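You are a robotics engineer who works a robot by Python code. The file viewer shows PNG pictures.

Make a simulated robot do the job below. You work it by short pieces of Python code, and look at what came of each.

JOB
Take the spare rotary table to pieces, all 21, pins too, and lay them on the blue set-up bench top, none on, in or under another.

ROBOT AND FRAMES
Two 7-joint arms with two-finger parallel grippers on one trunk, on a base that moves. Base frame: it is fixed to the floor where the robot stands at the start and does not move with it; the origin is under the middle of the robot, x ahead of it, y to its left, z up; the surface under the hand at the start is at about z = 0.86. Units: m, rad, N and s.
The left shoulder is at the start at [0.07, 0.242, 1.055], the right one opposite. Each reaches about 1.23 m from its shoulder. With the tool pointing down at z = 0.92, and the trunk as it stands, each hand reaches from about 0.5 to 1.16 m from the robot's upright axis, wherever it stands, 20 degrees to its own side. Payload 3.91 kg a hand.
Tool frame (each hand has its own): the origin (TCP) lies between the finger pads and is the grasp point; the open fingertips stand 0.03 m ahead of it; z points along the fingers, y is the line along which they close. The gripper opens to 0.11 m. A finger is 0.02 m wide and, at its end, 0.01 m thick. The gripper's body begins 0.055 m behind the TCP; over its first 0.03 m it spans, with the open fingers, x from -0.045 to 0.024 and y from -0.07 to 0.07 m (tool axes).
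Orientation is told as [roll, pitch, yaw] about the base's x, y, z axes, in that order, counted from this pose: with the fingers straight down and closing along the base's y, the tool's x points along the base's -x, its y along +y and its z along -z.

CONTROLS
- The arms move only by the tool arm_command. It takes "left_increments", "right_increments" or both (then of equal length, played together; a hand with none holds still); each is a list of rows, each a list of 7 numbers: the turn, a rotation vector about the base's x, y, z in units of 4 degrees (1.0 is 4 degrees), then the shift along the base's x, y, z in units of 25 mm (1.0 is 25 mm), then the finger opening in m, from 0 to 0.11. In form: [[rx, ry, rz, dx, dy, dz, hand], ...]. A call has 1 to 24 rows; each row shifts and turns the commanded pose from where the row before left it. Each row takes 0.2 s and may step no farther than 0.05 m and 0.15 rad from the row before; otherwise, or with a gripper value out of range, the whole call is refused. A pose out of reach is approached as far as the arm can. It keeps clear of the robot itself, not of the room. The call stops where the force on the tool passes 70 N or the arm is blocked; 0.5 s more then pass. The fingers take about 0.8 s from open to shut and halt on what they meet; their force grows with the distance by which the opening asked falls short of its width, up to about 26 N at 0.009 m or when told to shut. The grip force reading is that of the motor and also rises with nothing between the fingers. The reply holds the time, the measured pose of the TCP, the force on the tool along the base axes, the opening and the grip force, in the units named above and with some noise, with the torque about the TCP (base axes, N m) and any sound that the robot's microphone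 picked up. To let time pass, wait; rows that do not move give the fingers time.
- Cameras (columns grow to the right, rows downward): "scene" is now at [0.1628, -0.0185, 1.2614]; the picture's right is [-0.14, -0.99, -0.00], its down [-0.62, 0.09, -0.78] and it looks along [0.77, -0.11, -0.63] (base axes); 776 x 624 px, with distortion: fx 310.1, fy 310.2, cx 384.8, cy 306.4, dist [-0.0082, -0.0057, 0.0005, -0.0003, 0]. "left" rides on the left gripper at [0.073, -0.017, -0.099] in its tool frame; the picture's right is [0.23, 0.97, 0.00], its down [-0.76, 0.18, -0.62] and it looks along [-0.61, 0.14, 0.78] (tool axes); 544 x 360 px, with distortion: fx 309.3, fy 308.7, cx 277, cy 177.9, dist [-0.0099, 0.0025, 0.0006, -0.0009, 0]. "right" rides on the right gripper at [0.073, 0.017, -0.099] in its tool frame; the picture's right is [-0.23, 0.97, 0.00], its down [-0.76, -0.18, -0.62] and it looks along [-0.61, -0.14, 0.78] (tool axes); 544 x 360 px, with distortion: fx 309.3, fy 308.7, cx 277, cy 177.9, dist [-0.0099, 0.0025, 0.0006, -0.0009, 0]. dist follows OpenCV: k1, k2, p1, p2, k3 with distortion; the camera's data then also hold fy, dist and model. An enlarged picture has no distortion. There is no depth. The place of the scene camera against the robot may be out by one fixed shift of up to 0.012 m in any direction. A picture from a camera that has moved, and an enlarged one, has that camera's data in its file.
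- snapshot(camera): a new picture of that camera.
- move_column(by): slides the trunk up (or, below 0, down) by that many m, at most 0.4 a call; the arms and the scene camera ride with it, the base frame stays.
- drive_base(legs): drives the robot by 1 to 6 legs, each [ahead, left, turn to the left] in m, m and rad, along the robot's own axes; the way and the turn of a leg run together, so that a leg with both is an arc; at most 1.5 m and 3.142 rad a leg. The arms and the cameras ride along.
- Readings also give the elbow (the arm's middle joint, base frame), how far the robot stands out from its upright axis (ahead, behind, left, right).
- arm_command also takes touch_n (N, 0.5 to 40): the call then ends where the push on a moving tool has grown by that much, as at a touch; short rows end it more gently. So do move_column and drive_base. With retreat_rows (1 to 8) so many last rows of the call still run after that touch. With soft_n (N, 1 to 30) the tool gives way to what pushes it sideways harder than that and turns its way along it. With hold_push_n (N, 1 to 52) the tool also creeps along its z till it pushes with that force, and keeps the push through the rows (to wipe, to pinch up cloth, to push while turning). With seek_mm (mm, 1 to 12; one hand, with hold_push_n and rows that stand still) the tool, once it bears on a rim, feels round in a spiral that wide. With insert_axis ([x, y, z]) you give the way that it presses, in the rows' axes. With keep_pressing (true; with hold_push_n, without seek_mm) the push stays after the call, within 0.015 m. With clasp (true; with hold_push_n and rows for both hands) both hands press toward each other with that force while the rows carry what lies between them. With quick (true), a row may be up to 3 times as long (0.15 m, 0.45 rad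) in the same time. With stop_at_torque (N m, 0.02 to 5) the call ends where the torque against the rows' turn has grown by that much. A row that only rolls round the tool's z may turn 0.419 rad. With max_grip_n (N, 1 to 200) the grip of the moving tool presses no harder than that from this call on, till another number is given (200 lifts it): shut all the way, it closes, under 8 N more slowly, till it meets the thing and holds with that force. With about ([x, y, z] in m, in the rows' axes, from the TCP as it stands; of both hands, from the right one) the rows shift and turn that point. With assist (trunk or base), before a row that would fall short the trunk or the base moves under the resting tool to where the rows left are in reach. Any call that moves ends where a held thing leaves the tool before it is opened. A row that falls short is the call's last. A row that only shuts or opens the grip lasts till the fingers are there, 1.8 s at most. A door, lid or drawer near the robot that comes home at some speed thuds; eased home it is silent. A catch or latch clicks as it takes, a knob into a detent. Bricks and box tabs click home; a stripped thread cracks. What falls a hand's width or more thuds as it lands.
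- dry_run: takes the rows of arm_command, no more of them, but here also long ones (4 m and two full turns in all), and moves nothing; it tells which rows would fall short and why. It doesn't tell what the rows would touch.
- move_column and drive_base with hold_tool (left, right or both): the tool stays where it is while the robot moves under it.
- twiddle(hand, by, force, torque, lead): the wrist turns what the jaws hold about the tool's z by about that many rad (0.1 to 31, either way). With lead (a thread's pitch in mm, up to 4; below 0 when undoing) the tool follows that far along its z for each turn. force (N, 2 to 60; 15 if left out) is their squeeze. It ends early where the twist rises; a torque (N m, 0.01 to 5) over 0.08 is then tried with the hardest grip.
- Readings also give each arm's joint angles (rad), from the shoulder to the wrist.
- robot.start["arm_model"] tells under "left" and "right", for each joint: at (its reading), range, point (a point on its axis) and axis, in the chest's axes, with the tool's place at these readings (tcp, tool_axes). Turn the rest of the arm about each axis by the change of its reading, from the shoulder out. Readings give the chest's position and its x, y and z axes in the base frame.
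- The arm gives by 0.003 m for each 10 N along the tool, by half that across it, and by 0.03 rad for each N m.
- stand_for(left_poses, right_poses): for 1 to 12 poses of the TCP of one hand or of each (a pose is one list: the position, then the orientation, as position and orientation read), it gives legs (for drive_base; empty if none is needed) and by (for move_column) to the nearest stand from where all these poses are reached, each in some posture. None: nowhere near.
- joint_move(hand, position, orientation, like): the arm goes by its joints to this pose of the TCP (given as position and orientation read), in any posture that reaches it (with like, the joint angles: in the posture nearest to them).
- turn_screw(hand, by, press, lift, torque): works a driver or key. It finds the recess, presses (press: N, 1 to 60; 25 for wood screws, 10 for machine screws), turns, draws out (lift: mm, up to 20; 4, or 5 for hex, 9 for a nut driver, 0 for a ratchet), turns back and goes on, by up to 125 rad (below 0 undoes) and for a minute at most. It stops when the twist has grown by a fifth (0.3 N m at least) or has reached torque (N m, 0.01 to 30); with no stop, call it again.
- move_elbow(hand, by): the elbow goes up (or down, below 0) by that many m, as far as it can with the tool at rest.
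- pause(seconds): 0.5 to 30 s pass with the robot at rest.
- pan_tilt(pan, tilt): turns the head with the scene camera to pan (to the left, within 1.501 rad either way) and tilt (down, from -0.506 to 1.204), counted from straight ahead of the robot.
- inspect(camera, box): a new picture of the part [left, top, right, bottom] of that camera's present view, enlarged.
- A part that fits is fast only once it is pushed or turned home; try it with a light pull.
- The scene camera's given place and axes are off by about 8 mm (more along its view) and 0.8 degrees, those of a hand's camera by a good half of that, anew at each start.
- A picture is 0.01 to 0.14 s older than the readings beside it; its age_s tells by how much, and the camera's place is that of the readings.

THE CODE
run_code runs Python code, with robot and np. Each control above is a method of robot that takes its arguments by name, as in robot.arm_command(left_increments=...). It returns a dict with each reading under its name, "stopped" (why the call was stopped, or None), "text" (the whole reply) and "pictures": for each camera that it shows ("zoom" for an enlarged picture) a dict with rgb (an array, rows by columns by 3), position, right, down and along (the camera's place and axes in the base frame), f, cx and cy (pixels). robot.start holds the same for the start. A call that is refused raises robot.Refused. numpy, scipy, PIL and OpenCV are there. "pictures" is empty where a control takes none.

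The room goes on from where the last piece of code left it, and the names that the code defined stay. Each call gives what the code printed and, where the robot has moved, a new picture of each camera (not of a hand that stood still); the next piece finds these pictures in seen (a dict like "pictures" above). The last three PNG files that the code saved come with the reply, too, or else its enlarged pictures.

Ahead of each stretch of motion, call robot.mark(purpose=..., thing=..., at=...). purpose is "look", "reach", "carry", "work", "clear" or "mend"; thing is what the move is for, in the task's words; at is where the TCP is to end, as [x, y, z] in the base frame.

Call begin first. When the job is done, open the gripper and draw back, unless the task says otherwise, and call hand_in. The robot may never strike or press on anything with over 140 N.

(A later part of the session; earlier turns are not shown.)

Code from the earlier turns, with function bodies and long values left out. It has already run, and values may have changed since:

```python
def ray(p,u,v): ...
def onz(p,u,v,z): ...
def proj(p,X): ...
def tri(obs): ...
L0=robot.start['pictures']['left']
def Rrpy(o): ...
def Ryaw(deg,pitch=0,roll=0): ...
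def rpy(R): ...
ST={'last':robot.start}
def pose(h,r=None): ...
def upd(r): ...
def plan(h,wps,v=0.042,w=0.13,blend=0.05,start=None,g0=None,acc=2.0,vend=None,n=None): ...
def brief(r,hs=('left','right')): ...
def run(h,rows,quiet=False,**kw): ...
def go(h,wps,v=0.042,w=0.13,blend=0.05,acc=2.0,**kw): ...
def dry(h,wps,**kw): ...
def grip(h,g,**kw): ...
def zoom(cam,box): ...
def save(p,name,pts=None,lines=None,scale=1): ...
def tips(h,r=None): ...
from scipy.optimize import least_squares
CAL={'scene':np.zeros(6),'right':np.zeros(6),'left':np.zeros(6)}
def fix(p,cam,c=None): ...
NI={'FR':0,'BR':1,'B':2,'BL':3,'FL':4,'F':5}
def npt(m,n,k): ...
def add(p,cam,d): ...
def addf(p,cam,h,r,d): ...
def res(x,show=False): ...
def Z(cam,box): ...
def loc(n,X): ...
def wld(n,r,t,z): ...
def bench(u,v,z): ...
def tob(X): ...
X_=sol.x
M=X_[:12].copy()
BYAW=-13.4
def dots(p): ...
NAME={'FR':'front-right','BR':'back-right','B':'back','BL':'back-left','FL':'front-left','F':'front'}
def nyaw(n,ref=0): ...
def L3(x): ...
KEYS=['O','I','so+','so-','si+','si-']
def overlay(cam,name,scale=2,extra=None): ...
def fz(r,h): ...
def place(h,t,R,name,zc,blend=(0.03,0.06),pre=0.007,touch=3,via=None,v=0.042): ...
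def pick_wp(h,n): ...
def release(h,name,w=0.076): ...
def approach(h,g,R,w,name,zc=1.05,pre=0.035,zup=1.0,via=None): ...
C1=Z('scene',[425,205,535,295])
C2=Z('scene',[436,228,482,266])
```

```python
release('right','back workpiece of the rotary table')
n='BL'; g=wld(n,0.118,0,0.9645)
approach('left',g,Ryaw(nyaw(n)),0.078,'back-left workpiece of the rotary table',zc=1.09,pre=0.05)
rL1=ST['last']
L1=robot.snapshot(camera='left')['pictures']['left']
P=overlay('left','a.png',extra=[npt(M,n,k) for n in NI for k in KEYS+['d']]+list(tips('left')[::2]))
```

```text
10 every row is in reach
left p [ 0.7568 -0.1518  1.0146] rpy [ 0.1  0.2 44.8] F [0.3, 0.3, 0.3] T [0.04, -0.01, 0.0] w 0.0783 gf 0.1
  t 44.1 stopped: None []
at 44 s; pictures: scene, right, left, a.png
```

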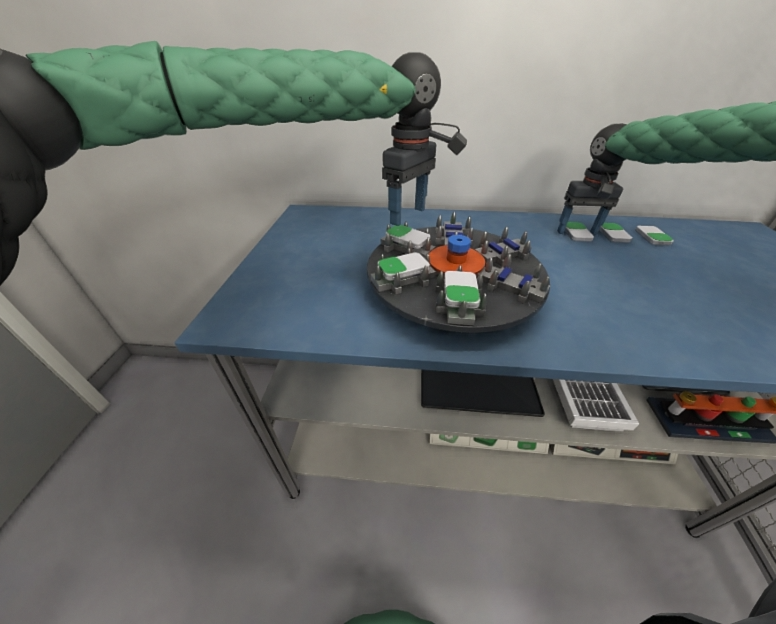

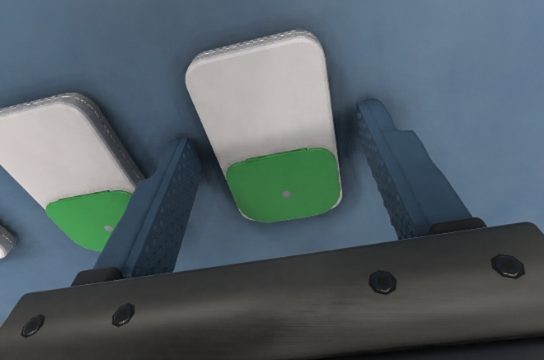

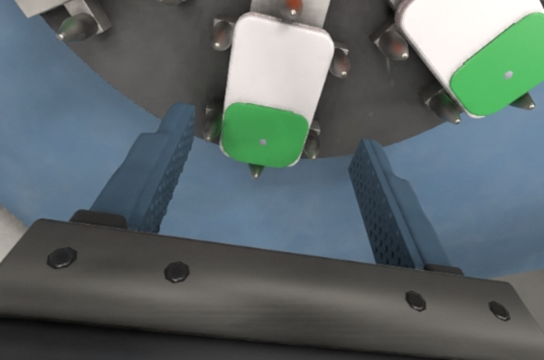

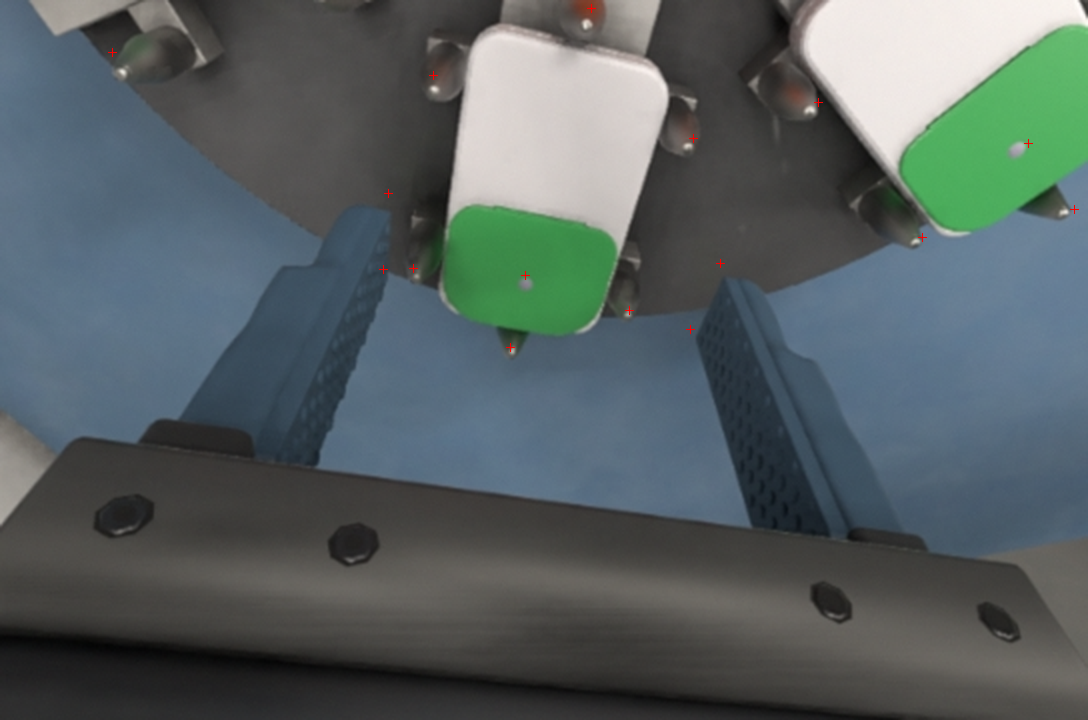

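```python
h2=lambda d,s=2:{k:((u+0.5)/s-0.5,(v+0.5)/s-0.5) for k,(u,v) in d.items()}
add(L1,'left',h2({'BL I':(587,24),'BL si-':(435,92),'BL si+':(688,147),'BL so-':(417,277),'BL so+':(628,313),'BL O':(512,351),'BL d':(526,284),'B so+':(121,73),'FL si-':(810,111),'FL so-':(916,241),'FL O':(1064,213),'FL d':(1017,150)}))
addf(L1,'left','left',rL1,h2({(1,-1):(390,212),(1,1):(725,277),(-1,1):(697,339)}))
addf(L0,'left','left',robot.start,{(1,-1):(159,98),(-1,-1):(160,136),(1,1):(392,145),(-1,1):(376,175)})
def refit(show=False):
    global X_,M
    sol=least_squares(res,X_,loss='soft_l1'); X_=sol.x; res(X_,show)
    M=X_[:12].copy(); CAL['scene']=X_[12:18].copy(); CAL['right']=X_[18:24].copy(); CAL['left']=X_[24:30].copy()
    print(M,np.degrees(M[2]),CAL,X_[30:])
refit(True)
pick_wp('left','BL')
r=place('left',bench(0.07,0.44,0.8915),Ryaw(BYAW),'back-left workpiece of the rotary table',1.03)
```

```text
scene F si+ [-0.9656 -0.289 ]
scene BR O [-0.6718  1.6573]
scene B so+ [ 1.046  -0.5223]
scene BL I [-1.8467  0.1203]
scene FL O [1.1262 0.3935]
right B si- [0.3398 1.0805]
right B si+ [0.5752 1.0112]
right BL si- [ 1.3489 -0.6528]
right BR so- [-0.2755  1.0486]
finger right 1 -1 [ 0.0237 -0.0355]
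finger right -1 -1 [0.4302 0.4817]
finger right 1 1 [ 0.1176 -0.0233]
finger right -1 1 [-0.5069 -0.4302]
finger right 1 -1 [ 0.0604 -0.0686]
finger right -1 -1 [-0.0222 -0.0388]
finger right 1 1 [0.1742 0.1784]
finger right -1 1 [ 0.1866 -1.422 ]
finger scene 1 1 [ 0.4575 -0.3429]
finger scene 1 -1 [ 0.5085 -0.0472]
finger scene -1 -1 [-0.794  -0.3953]
finger scene 1 -1 [ 0.0233 -0.0276]
finger scene 1 -1 [ 0.2022 -0.6659]
finger left 1 -1 [-0.1938 -0.8811]
finger left 1 1 [-0.6628 -0.896 ]
finger left -1 1 [-0.7071 -0.9383]
finger left 1 -1 [0.0954 0.8206]
finger left -1 -1 [-0.1261  0.3465]
finger left 1 1 [0.4461 0.3329]
finger left -1 1 [0.4045 0.4004]
[ 0.6748 -0.2362 -2.362   0.9517  0.1693  0.0674  0.1462  0.0904  0.0338  0.1442  0.9468  0.968 ] -135.3302425746665 {'scene': array([-0.0178,  0.0013,  0.0054, -0.0001,  0.0083,  0.0031]), 'right': array([-0.0082,  0.0098, -0.0025, -0.0001, -0.0034,  0.002 ]), 'left': array([-0.0025, -0.0022,  0.0106, -0.0003, -0.0019, -0.0037])} [ 0.0009 -0.0008 -0.0003]
left p [ 0.7591 -0.1537  0.9653] rpy [-0.2 -0.1 44.7] F [0.2, -0.6, -1.1] T [0.0, 0.03, 0.01] w 0.0783 gf 0.1
  t 45.4 stopped: None []
left p [ 0.759  -0.1541  0.9654] rpy [ 0.1 -0.1 44.7] F [-0.8, 1.2, -0.1] T [0.0, 0.0, 0.0] w 0.0532 gf 26.3
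  t 46.7 stopped: None []
15 every row is in reach
left p [0.9967 0.1236 0.8987] rpy [ -0.1  -0.2 -13.4] F [0.3, 0.2, -0.5] T [-0.03, 0.0, 0.01] w 0.0532 gf 25.7
  t 50.2 stopped: None []
left p [0.9965 0.123  0.8922] rpy [ -0.1  -0.2 -13.4] F [-0.5, -0.2, 2.2] T [0.04, 0.01, 0.01] w 0.0532 gf 25.4
  t 51.6 stopped: stopped in row 5 (left hand): the force on the tool changed by as much as was asked; the commanded pose now lies on the row's line, as far along as the tool got []
at 52 s; pictures: scene, left
```

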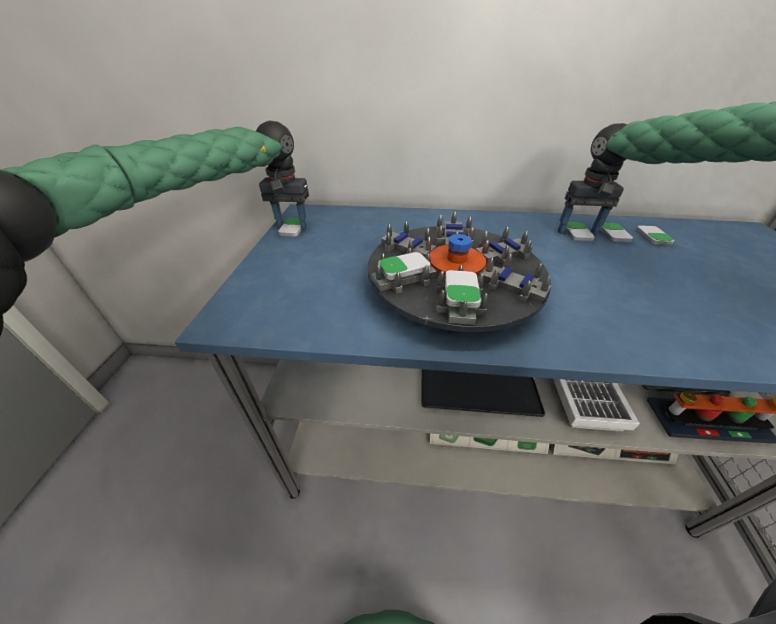

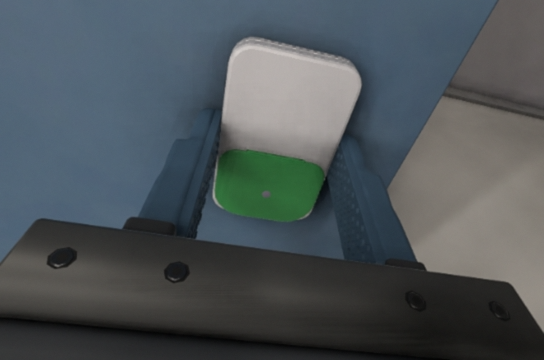

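```python
release('left','back-left workpiece of the rotary table')
n='FL'; g=wld(n,0.118,0,0.9645)
approach('left',g,Ryaw(nyaw(n)),0.078,'front-left workpiece of the rotary table')
P=overlay('left','a.png')
```

```text
16 every row is in reach
left p [ 0.6421 -0.1237  1.0016] rpy [  0.1  -0.3 -75.7] F [-0.7, -1.4, 0.4] T [0.02, 0.04, -0.02] w 0.0768 gf 0.0
  t 55.9 stopped: None []
at 56 s; pictures: scene, left, a.png
```

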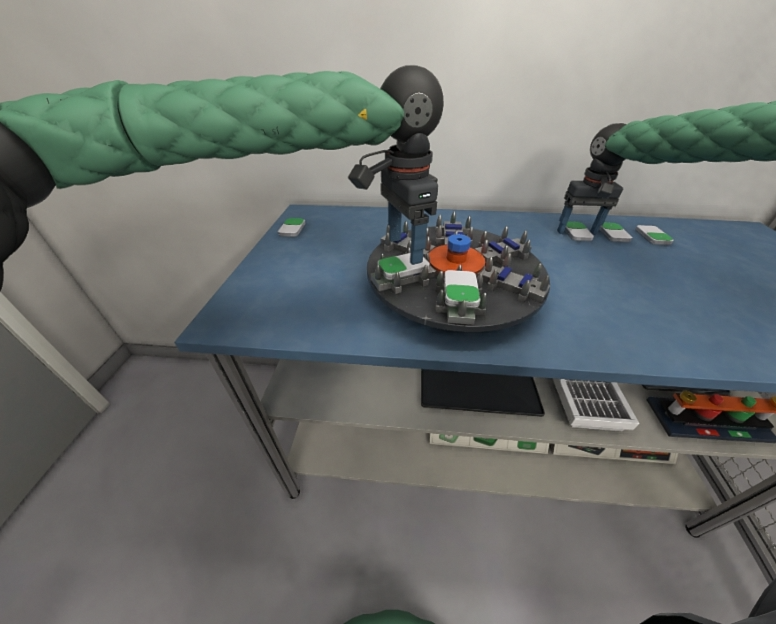

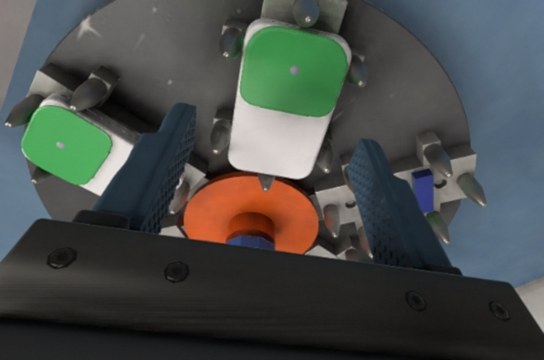

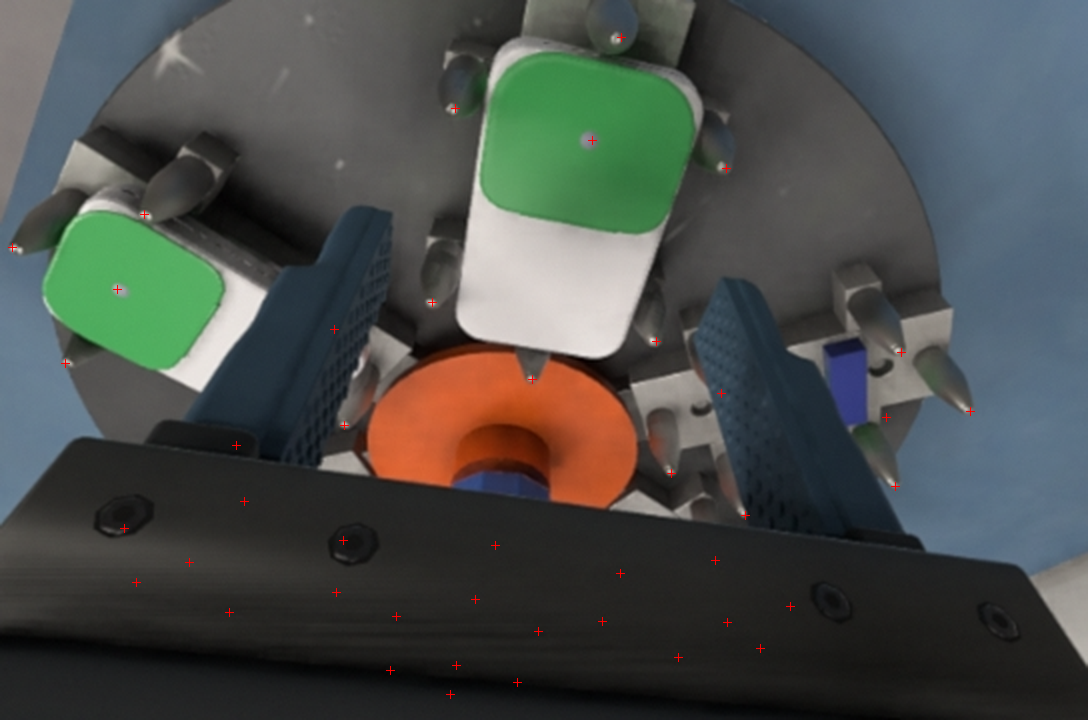

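```python
pick_wp('left','FL')
r=place('left',bench(0.17,0.44,0.8915),Ryaw(BYAW),'front-left workpiece of the rotary table',1.03)
assert r['stopped'] and abs(r['left_position'][2]-0.892)<0.004
release('left','front-left workpiece of the rotary table')
n='F'; g=wld(n,0.118,0,0.9645)
approach('left',g,Ryaw(nyaw(n)),0.078,'front workpiece of the rotary table',zup=1.04,zc=1.06)
P=overlay('left','a.png')
```

```text
left p [ 0.6455 -0.1196  0.9644] rpy [ -0.2  -0.1 -75.2] F [-0.2, -0.2, 0.4] T [-0.02, -0.02, 0.02] w 0.0768 gf 0.1
  t 57.0 stopped: None []
left p [ 0.6458 -0.1213  0.9643] rpy [ -0.2   0.2 -75.2] F [-0.1, 0.0, -0.4] T [-0.01, 0.02, -0.02] w 0.053 gf 26.2
  t 58.2 stopped: None []
15 every row is in reach
left p [0.9742 0.0281 0.8992] rpy [  0.1  -0.1 -13.5] F [-0.3, 0.0, 1.0] T [0.05, 0.0, -0.04] w 0.053 gf 26.4
  t 61.7 stopped: None []
left p [0.9726 0.028  0.8905] rpy [  0.1  -0.1 -13.6] F [-1.3, 0.6, -0.1] T [-0.01, -0.02, -0.01] w 0.053 gf 25.9
  t 63.1 stopped: stopped in row 5 (left hand): the force on the tool changed by as much as was asked; the commanded pose now lies on the row's line, as far along as the tool got []
18 every row is in reach
left p [ 0.5598 -0.2068  1.0007] rpy [  0.3  -0.3 -14.7] F [-0.3, 0.8, 0.1] T [0.0, 0.0, 0.01] w 0.0774 gf 0.1
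  t 67.8 stopped: None []
at 68 s; pictures: scene, left, a.png
```

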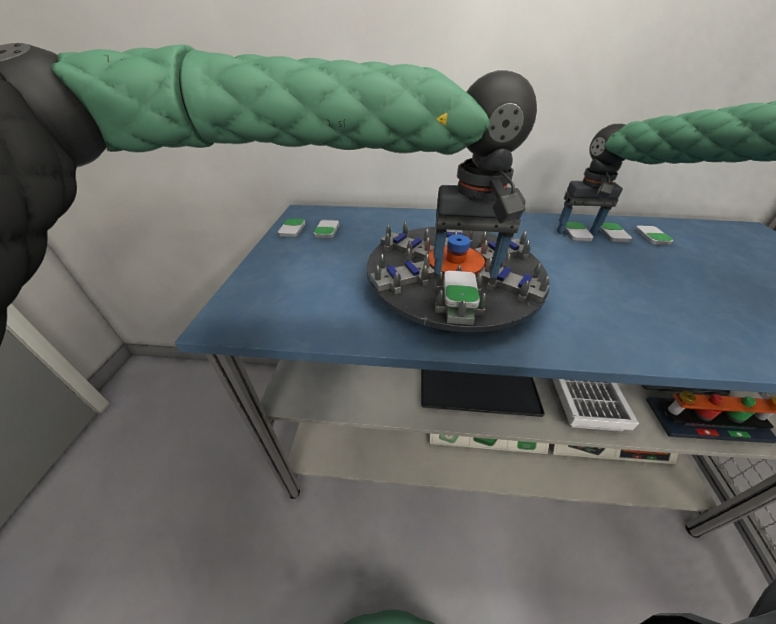

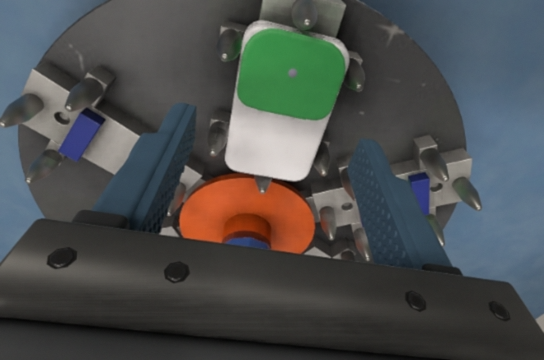

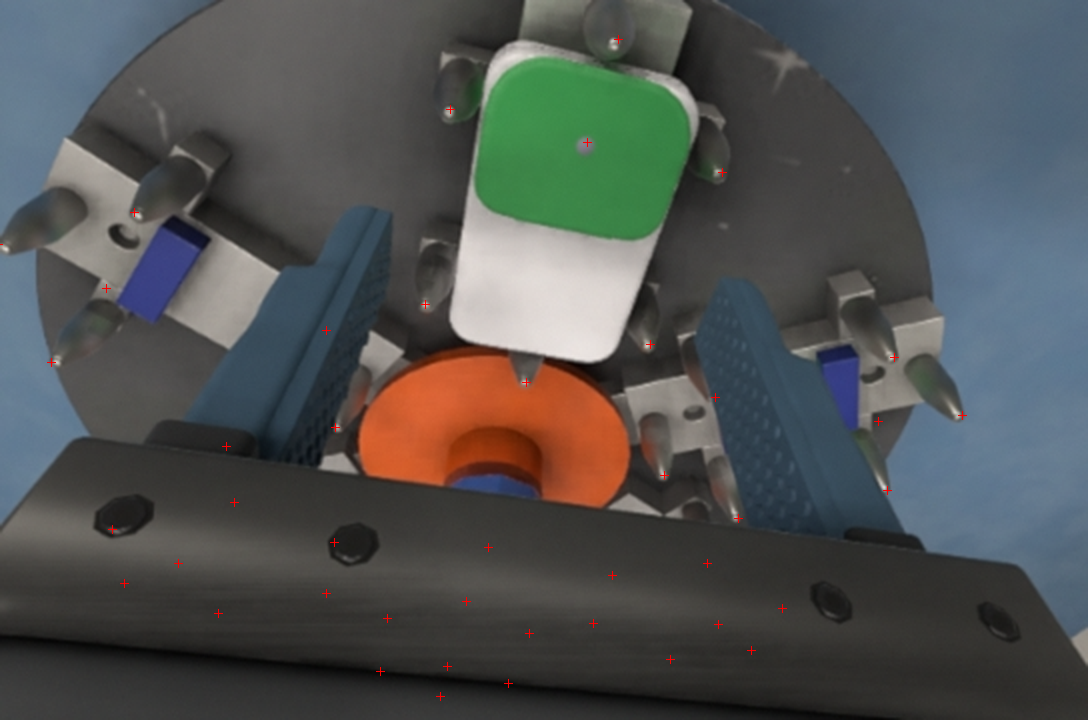

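```python
pick_wp('left','F')
r=place('left',bench(0.27,0.44,0.8915),Ryaw(BYAW),'front workpiece of the rotary table',1.045)
C1=Z('scene',[420,225,500,290]); save(C1,'a.png')
C2=Z('scene',[355,190,565,350]); save(C2,'b.png',np.array([npt(M,n,k) for n in NI for k in KEYS]))
```

```text
left p [ 0.5624 -0.2042  0.9627] rpy [ -0.2  -0.1 -15.8] F [-0.2, 0.6, 0.0] T [0.03, 0.0, -0.01] w 0.0774 gf 0.1
  t 69.0 stopped: None []
left p [ 0.5622 -0.2047  0.9651] rpy [  0.1   0.1 -15.7] F [-1.5, -0.7, 1.2] T [-0.03, -0.04, 0.03] w 0.0533 gf 25.8
  t 70.2 stopped: None []
16 every row is in reach
left p [ 0.9498 -0.069   0.8973] rpy [ -0.3   0.3 -13.3] F [0.6, 0.4, 0.0] T [-0.02, 0.03, 0.02] w 0.0533 gf 25.4
  t 73.9 stopped: None []
left p [ 0.9499 -0.0694  0.8918] rpy [ -0.3   0.3 -13.3] F [-0.3, 0.6, -1.2] T [0.01, 0.02, 0.02] w 0.0533 gf 25.3
  t 75.1 stopped: stopped in row 4 (left hand): the force on the tool changed by as much as was asked; the commanded pose now lies on the row's line, as far along as the tool got []
at 75 s; pictures: scene, left, a.png, b.png
```

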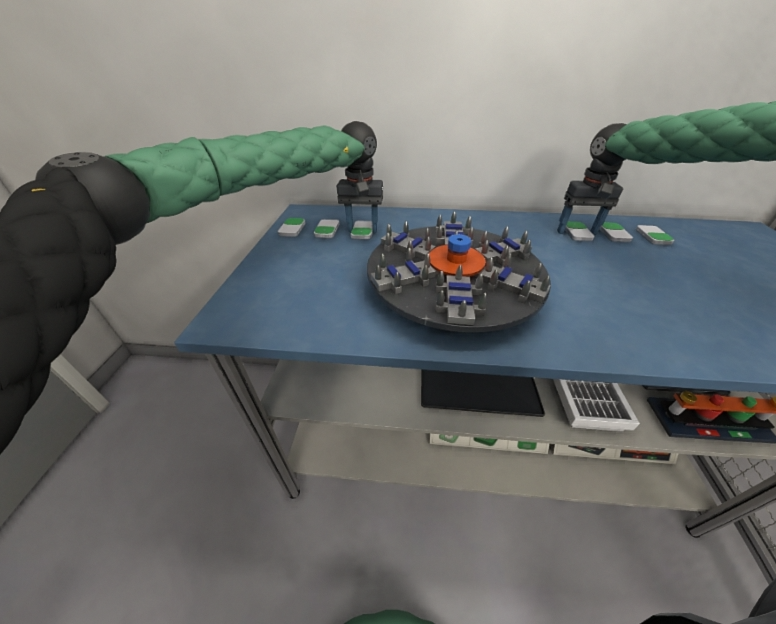

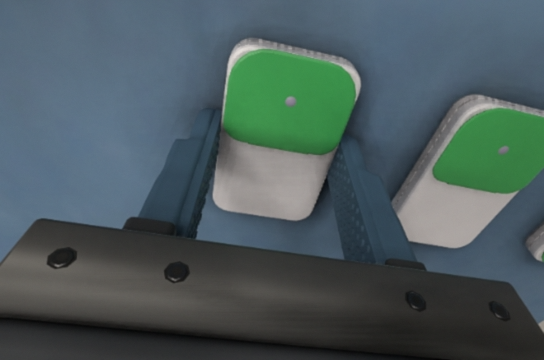

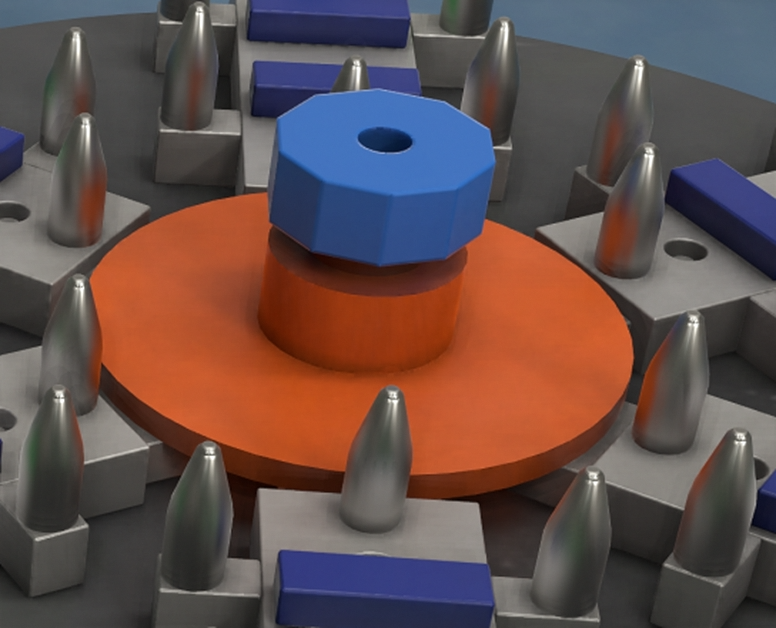

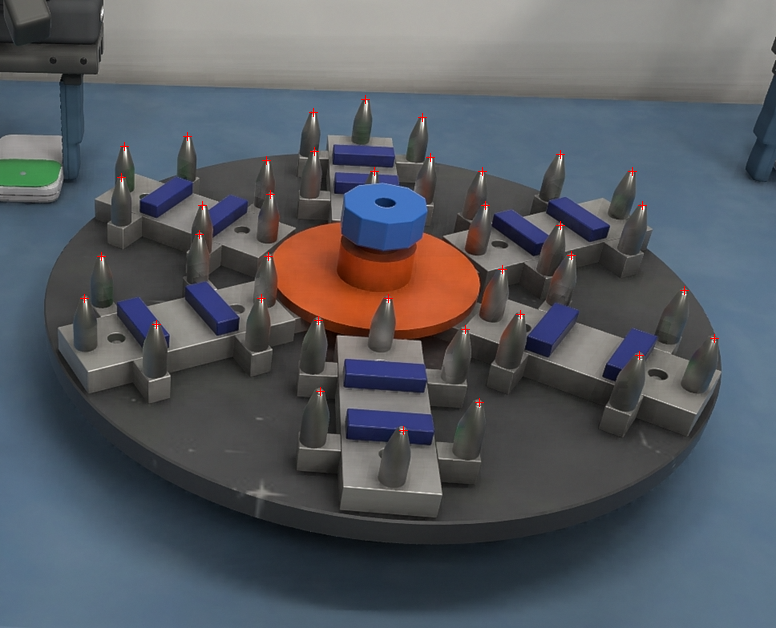

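```python
V=np.array([onz(C1,*uv,M[11]) for uv in [(276,124),(315,95),(378,89),(444,100),(489,128),(494,160),(457,186),(389,194),(321,180),(273,151)]])
c=V.mean(0); print(c,np.linalg.norm(V-c,axis=1),np.degrees(np.arctan2(V[:,1]-c[1],V[:,0]-c[0])))
def oncyl(p,u,v,rad,c=None):
    c=M[:2] if c is None else c
    o,d=ray(p,u,v); a=d[:2]@d[:2]; b=2*d[:2]@(o[:2]-c); cc=(o[:2]-c)@(o[:2]-c)-rad**2
    return o+d*(-b-np.sqrt(b*b-4*a*cc))/(2*a)
def tanr(p,u,v,c=None):
    c=M[:2] if c is None else c
    o,d=ray(p,u,v); e=d[:2]/np.linalg.norm(d[:2]); return float(e[0]*(c-o[:2])[1]-e[1]*(c-o[:2])[0])
rk=np.linalg.norm(V-c,axis=1).mean()
print('knob bottom',[oncyl(C1,*uv,rk)[2] for uv in [(310,251),(380,265),(449,258)]])
print('hub r',tanr(C1,259,312),tanr(C1,459,320)); rh=(abs(tanr(C1,259,312))+abs(tanr(C1,459,320)))/2
print('hub top',oncyl(C1,368,296,rh)[2],'bottom',oncyl(C1,355,372,rh)[2])
zf=oncyl(C1,355,372,rh)[2]; print('flange',[np.linalg.norm(onz(C1,*uv,zf)[:2]-M[:2]) for uv in [(634,355),(88,300),(330,474),(200,205)]])
print('flange bottom',oncyl(C1,330,496,0.054)[2])
print('dial r',[np.linalg.norm(onz(C2,*uv,0.9118)[:2]-M[:2]) for uv in [(400,522),(46,290),(720,370),(250,157)]],oncyl(C2,400,543,0.182)[2])
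print('hole r',np.linalg.norm(onz(C1,358,139,M[11])-onz(C1,412,141,M[11]))/2)
```

```text
[ 0.6743 -0.2357  0.968 ] [0.0213 0.0218 0.0218 0.0227 0.0224 0.0218 0.0216 0.0219 0.022  0.023 ] [  62.9777   20.16    -15.8208  -50.7661  -86.0076 -120.8935 -158.223   164.1324  128.608    92.5745]
knob bottom [np.float64(0.9518471776851012), np.float64(0.9521646202374723), np.float64(0.9518636744407503)]
hub r -0.0196738487022802 0.02061610495884822
hub top 0.9439633314417271 bottom 0.9262789860895367
flange [np.float64(0.05610788034145721), np.float64(0.05511997066566757), np.float64(0.058202755549185026), np.float64(0.054805831090499156)]
flange bottom 0.918447221845341
dial r [np.float64(0.18242059362786595), np.float64(0.17950807265726226), np.float64(0.17866172704736655), np.float64(0.17667756663435222)] 0.898846596969848
hole r 0.005284540605078088
at 75 s; pictures: none, as the robot has not moved
```

```python
release('left','front workpiece of the rotary table')
g=np.r_[M[:2],0.978]
approach('right',g,Ryaw(-15.5),0.062,'blue knob of the rotary table',zc=1.07,pre=0.035,zup=1.01)
P=overlay('right','a.png'); K1=Z('right',[215,70,335,150]); save(K1,'b.png',np.array([npt(M,'F','K')]),scale=1.5)
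```

```text
17 every row is in reach
right p [ 0.6728 -0.2359  1.0139] rpy [ -0.2  -0.2 -15.4] F [-0.8, 0.2, -0.1] T [0.0, 0.01, 0.02] w 0.0625 gf 0.1
  t 80.1 stopped: None []
at 80 s; pictures: scene, right, left, a.png, b.png
```

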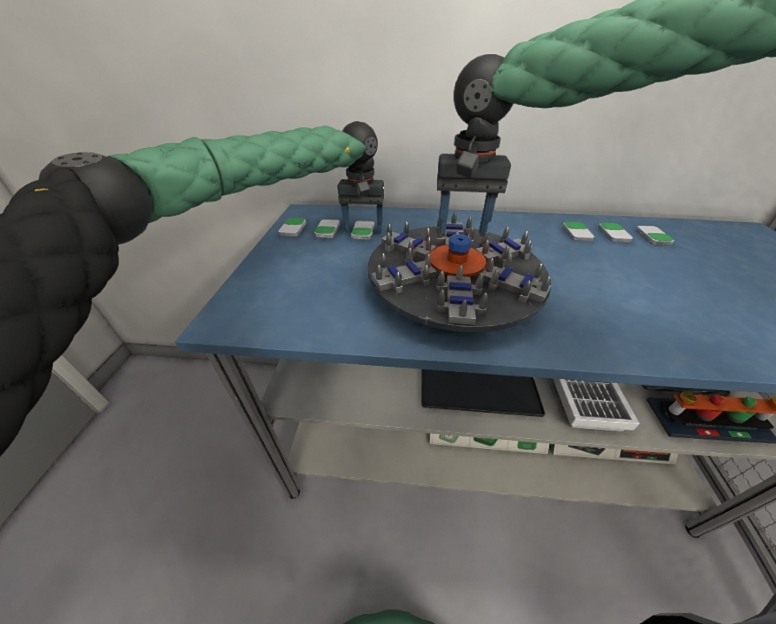

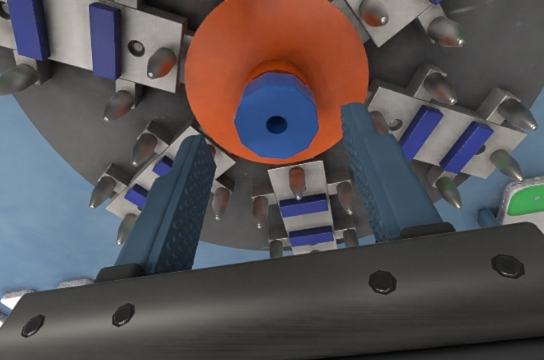

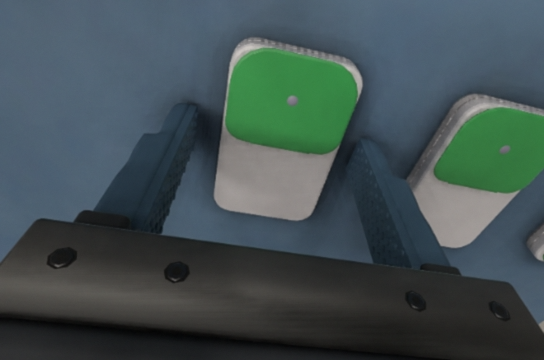

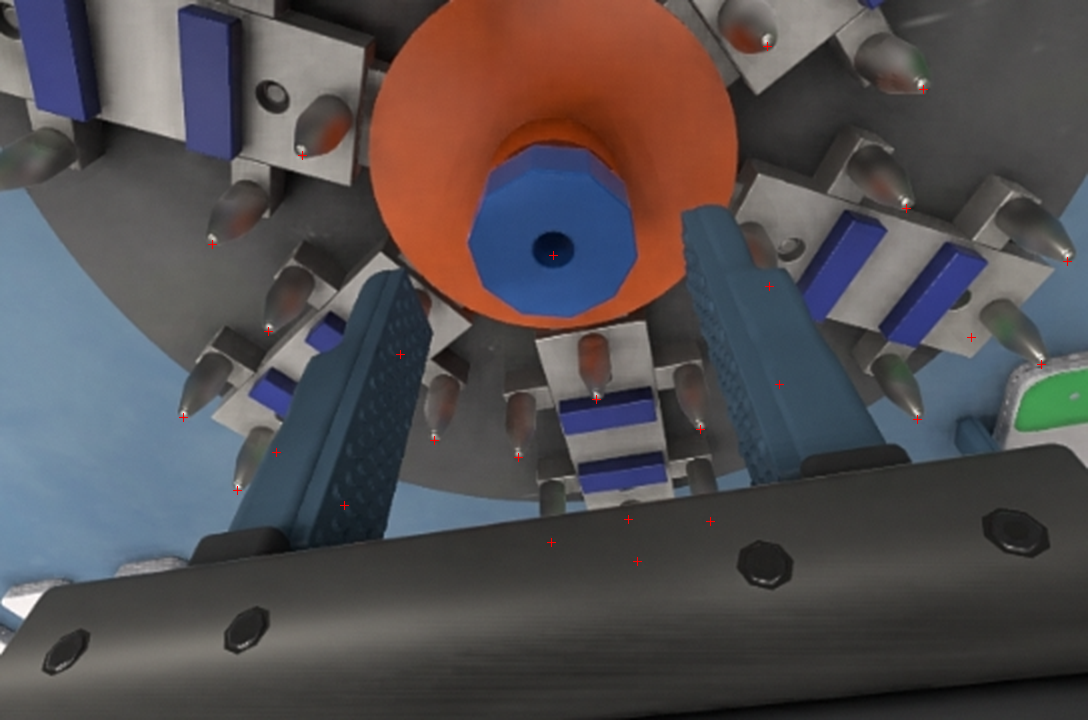

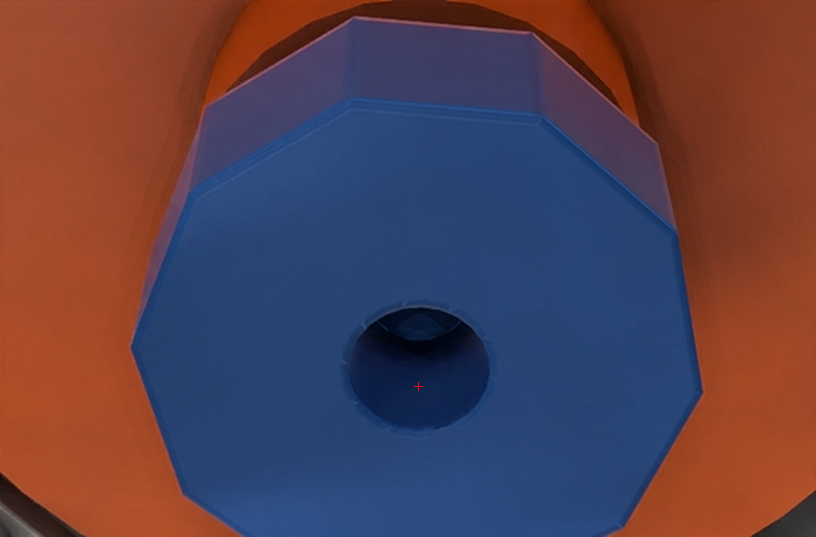

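```python
kc=onz(K1,418/1.5,368/1.5,M[11]); print(kc)
g=np.r_[(kc[:2]+M[:2])/2,0.978]
robot.mark(purpose='reach',thing='blue knob of the rotary table',at=L3(g))
r=go('right',[(g,Ryaw(-15.5),0.056)],v=0.02)
r=grip('right',0.0)
robot.mark(purpose='work',thing='blue knob of the rotary table',at=L3(g))
rows=[[0,0,a/4,0,0,0,0.0] for a in (3,6,9,9,9,9,9,9,6,3)]
r=run('right',rows,stop_at_torque=0.5); print(r['text'])
P=overlay('right','a.png'); C2=Z('scene',[355,190,565,350]); save(C2,'b.png',np.array([npt(M,n,k) for n in NI for k in KEYS]))
```

```text
[ 0.6734 -0.2354  0.968 ]
right p [ 0.6756 -0.2361  0.9774] rpy [  0.1   0.1 -15.5] F [0.4, 0.7, 0.3] T [0.0, -0.01, 0.02] w 0.0564 gf 0.2
  t 81.7 stopped: None []
right p [ 0.6756 -0.2366  0.9769] rpy [  0.    0.2 -15.5] F [-1.0, -3.2, 0.0] T [-0.22, -0.07, 0.03] w 0.0428 gf 25.7
  t 82.7 stopped: None []
right p [ 0.6754 -0.2358  0.9772] rpy [ 0.1  0.  56.6] F [-2.0, 0.1, -0.7] T [0.0, -0.04, -0.05] w 0.0428 gf 25.7
  t 85.1 stopped: None []
time_s: 85.1
left_position: [0.9501, -0.069, 0.8923]
left_orientation: [-0.004, 0.006, -0.232]
left_force: [0.3, -0.8, -0.1]
left_wrist_torque: [-0.01, -0.01, -0.03]
left_gripper_width: 0.0762
left_grip_force: 0.1
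left_joint angles: [1.672, 0.185, -1.679, 1.107, -1.442, 1.531, -2.461]
left_elbow: [0.604, 0.3067, 1.1092]
right_position: [0.6754, -0.2358, 0.9772]
right_orientation: [0.001, 0.0, 0.987]
right_force: [-2.0, 0.1, -0.7]
right_wrist_torque: [0.0, -0.04, -0.05]
right_gripper_width: 0.0428
right_grip_force: 25.7
right_joint angles: [-0.853, 2.306, 0.925, 2.047, 1.946, -1.307, 0.021]
right_elbow: [0.3757, -0.6244, 1.2914]
right joints allow a turn about the tool's z of: [3.142, -2.967]
trunk travel left (down, up): [-0.501, 0.439]
robot x, y, heading: [-0.0015, 0.0004, 0.001]
stands out: [1.009, 0.27, 0.392, 0.723]
chest position: [0.0123, -0.0031, 1.0543]
chest axes: [[0.9999, 0.0, -0.0106], [0.0, 1.0, 0.0027], [0.0106, -0.0027, 0.9999]]
head pan, tilt: [-0.14, 0.672]
at 85 s; pictures: scene, right, a.png, b.png
```

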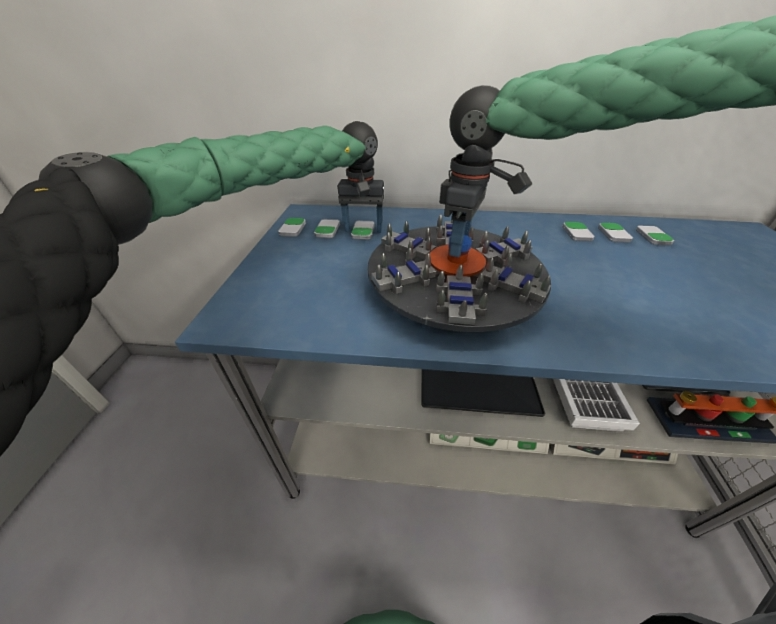

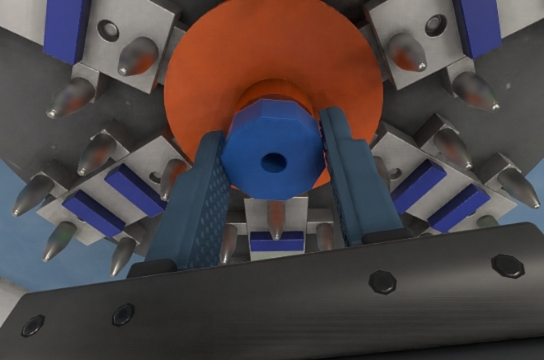

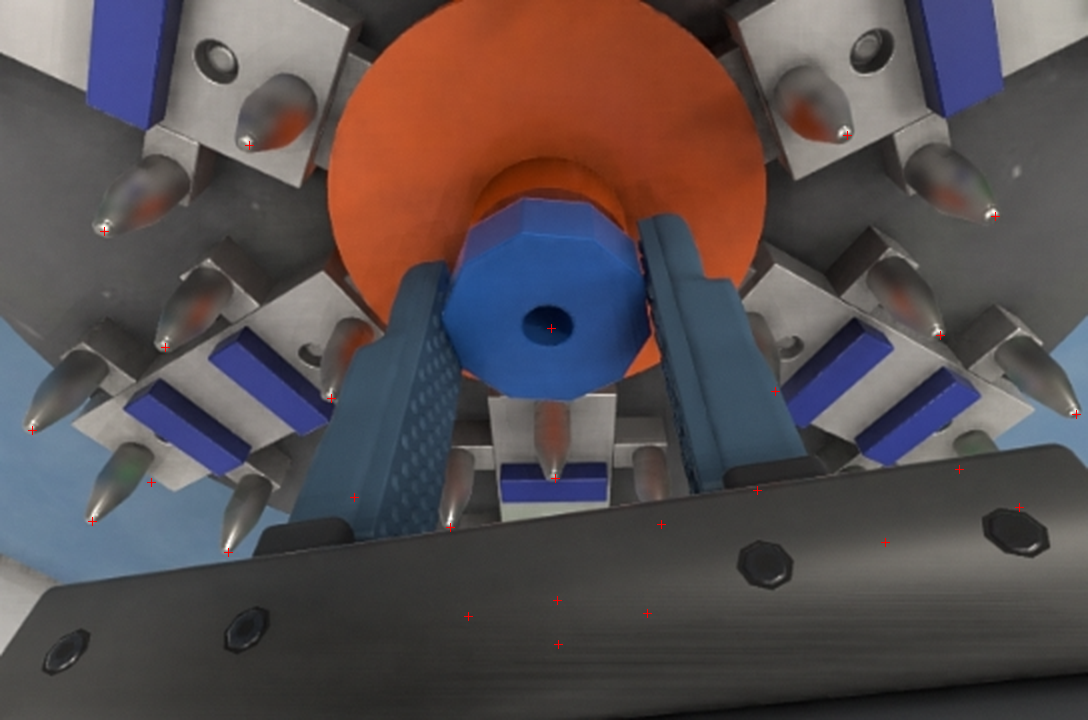

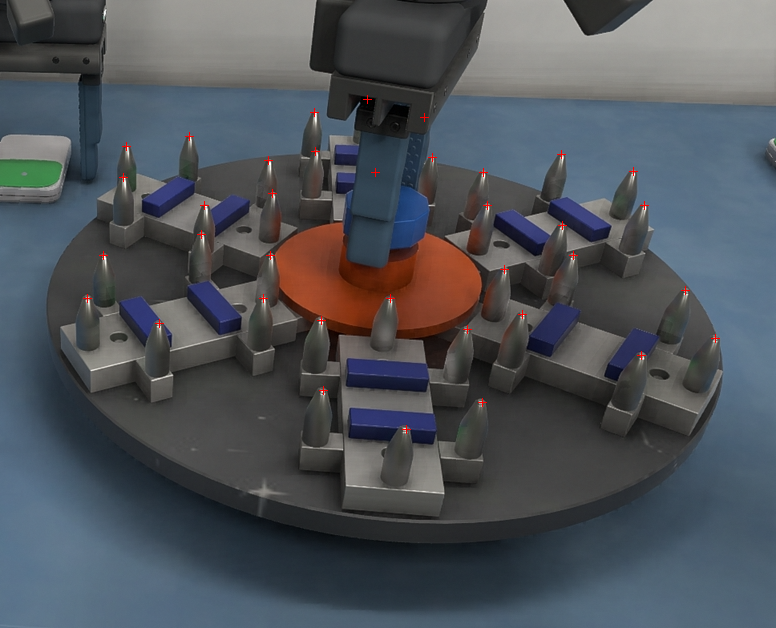

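```python
p,R=pose('right')
robot.mark(purpose='work',thing='blue knob of the rotary table',at=L3(p+[0,0,0.008]))
r=go('right',[(p+[0,0,0.008],None,None)],v=0.002,acc=0,touch_n=5)
K2=Z('right',[215,90,335,210]); save(K2,'a.png',scale=1.5); print(onz(K2,272,215,0.968))
```

```text
right p [ 0.6754 -0.2358  0.9772] rpy [ 0.1  0.  56.6] F [-2.0, 0.9, 0.0] T [-0.05, 0.01, -0.03] w 0.0428 gf 25.7
  t 86.3 stopped: stopped in row 4 (right hand): the force on the tool changed by as much as was asked; the commanded pose now lies on the row's line, as far along as the tool got []
[ 0.6741 -0.237   0.968 ]
at 86 s; pictures: scene, a.png
```

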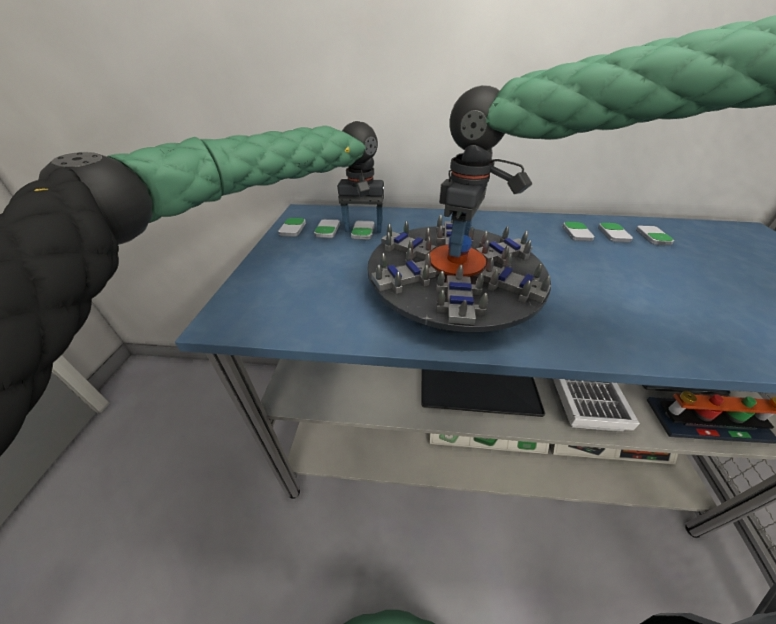

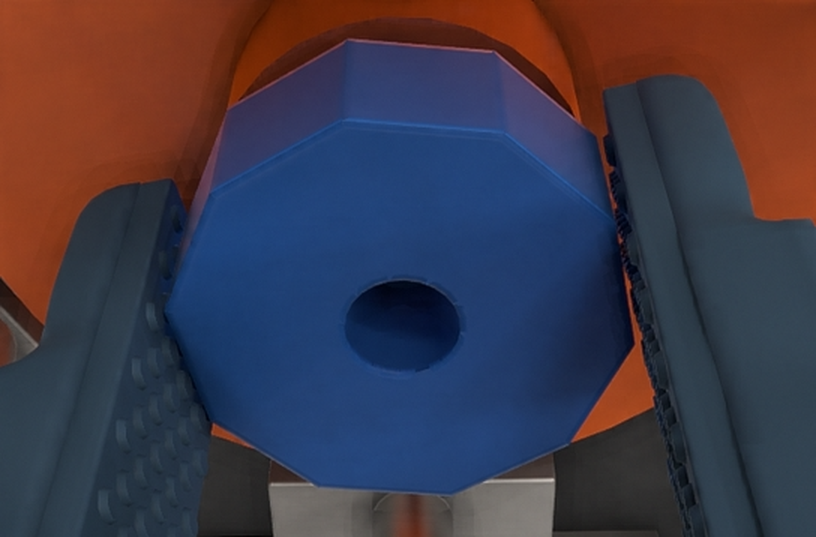

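```python
p,R=pose('right')
robot.mark(purpose='work',thing='blue knob of the rotary table',at=L3(p+[0,0,0.003]))
r=upd(robot.twiddle(hand='right',by=-12.6,force=15,lead=-1.5)); print(r['text'])
C1=Z('scene',[420,225,500,290]); save(C1,'a.png')
K2=Z('right',[215,90,335,210]); save(K2,'b.png',scale=1.5)
```

```text
time_s: 144.9
left_position: [0.9501, -0.0696, 0.8922]
left_orientation: [-0.004, 0.006, -0.232]
left_force: [-0.7, -0.6, 0.8]
left_mean force: [0.02, 0.05, 0.25]
left_wrist_torque: [0.01, 0.01, -0.01]
left_gripper_width: 0.0762
left_grip_force: 0.1
left_joint angles: [1.672, 0.188, -1.679, 1.112, -1.442, 1.529, -2.457]
left_elbow: [0.607, 0.3049, 1.105]
right_position: [0.6743, -0.237, 0.9788]
right_orientation: [0.014, 0.007, 1.012]
right_force: [0.4, -0.8, 0.3]
right_mean force: [-0.04, -0.3, 0.03]
right_wrist_torque: [-0.01, 0.02, -0.02]
right_gripper_width: 0.0653
right_grip_force: 0.0
right_joint angles: [-0.616, 2.487, 0.586, 2.042, 2.159, -1.075, -0.152]
right_elbow: [0.3494, -0.5537, 1.3992]
trunk travel left (down, up): [-0.501, 0.439]
robot x, y, heading: [-0.0015, 0.0004, 0.001]
stands out: [1.008, 0.27, 0.393, 0.655]
chest position: [0.0109, -0.0035, 1.0547]
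chest axes: [[0.9999, 0.0, -0.0106], [0.0, 1.0, 0.0023], [0.0106, -0.0023, 0.9999]]
head pan, tilt: [-0.14, 0.672]
fingers rolled: -12.601
strokes: 6
at 145 s; pictures: scene, right, a.png, b.png
```

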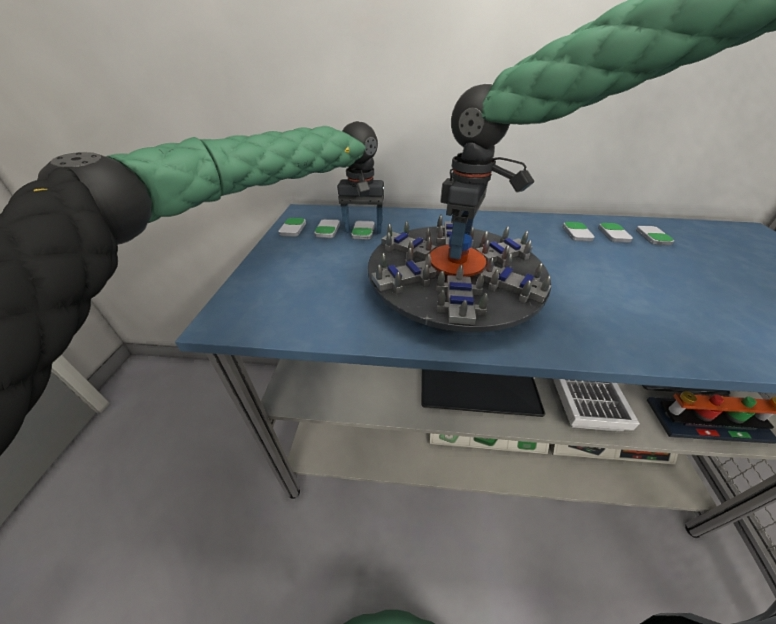

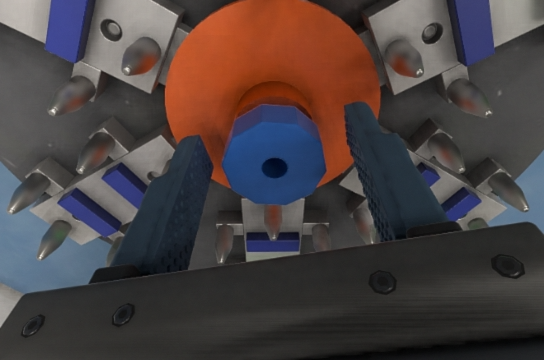

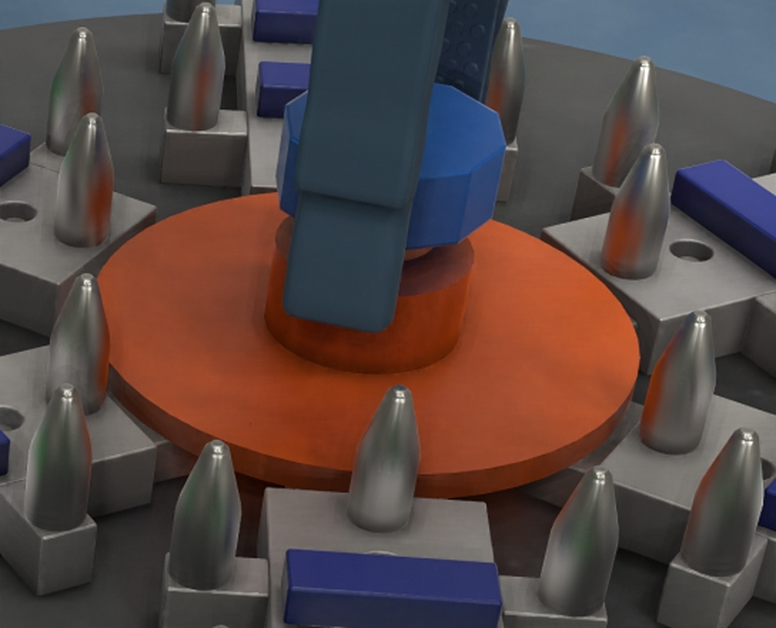

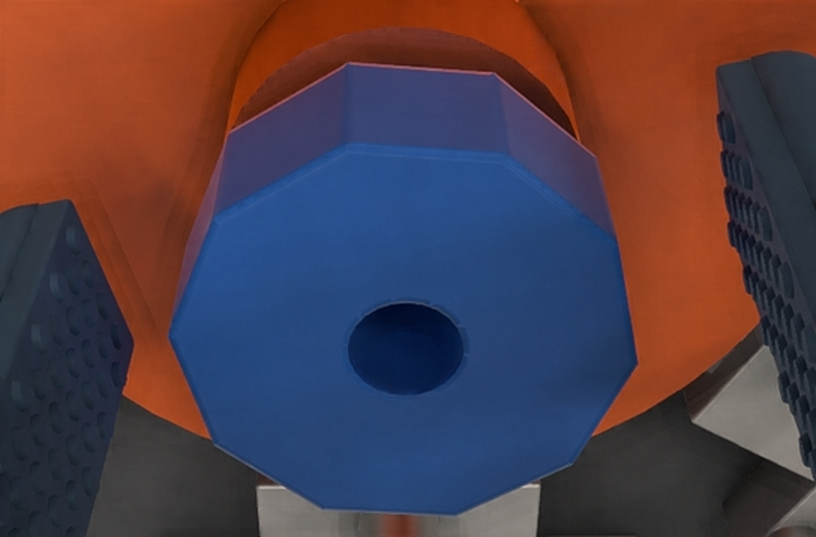

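```python
print('knob bottom',[oncyl(C1,*uv,0.022)[2] for uv in [(452,245),(494,219)]])
p,R=pose('right')
robot.mark(purpose='work',thing='blue knob of the rotary table',at=L3(p+[0,0,0.007]))
r=upd(robot.twiddle(hand='right',by=-31,force=15,lead=-1.5)); print(r['text'])
C1=Z('scene',[420,215,500,280]); save(C1,'a.png')
```

```text
code29:7: RuntimeWarning: invalid value encountered in sqrt
  return o+d*(-b-np.sqrt(b*b-4*a*cc))/(2*a)
knob bottom [np.float64(0.9552959843162265), np.float64(nan)]
time_s: 206.5
left_position: [0.9482, -0.0685, 0.8911]
left_orientation: [-0.004, 0.006, -0.232]
left_force: [0.2, -0.3, -0.3]
left_wrist_torque: [0.0, 0.0, 0.0]
left_gripper_width: 0.0762
left_grip_force: 0.0
left_joint angles: [1.672, 0.192, -1.679, 1.117, -1.442, 1.529, -2.454]
left_elbow: [0.6056, 0.3107, 1.105]
right_position: [0.6766, -0.2362, 0.9869]
right_orientation: [0.002, -0.016, -2.655]
right_force: [-0.8, -0.4, -1.0]
right_wrist_torque: [0.0, -0.02, -0.05]
right_gripper_width: 0.0433
right_grip_force: 14.7
right_joint angles: [-0.853, 2.304, 0.942, 2.037, 1.96, -1.339, -2.627]
right_elbow: [0.3743, -0.6225, 1.2915]
trunk travel left (down, up): [-0.5, 0.44]
robot x, y, heading: [-0.0015, 0.0004, 0.001]
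stands out: [1.007, 0.27, 0.395, 0.723]
chest position: [0.0111, -0.0039, 1.0547]
chest axes: [[0.9999, 0.0, -0.0108], [0.0, 1.0, 0.0026], [0.0108, -0.0026, 0.9999]]
head pan, tilt: [-0.14, 0.672]
fingers rolled: -15.184
strokes: 6
stopped: it has come off its thread and is still held
at 207 s; pictures: scene, right, a.png
```

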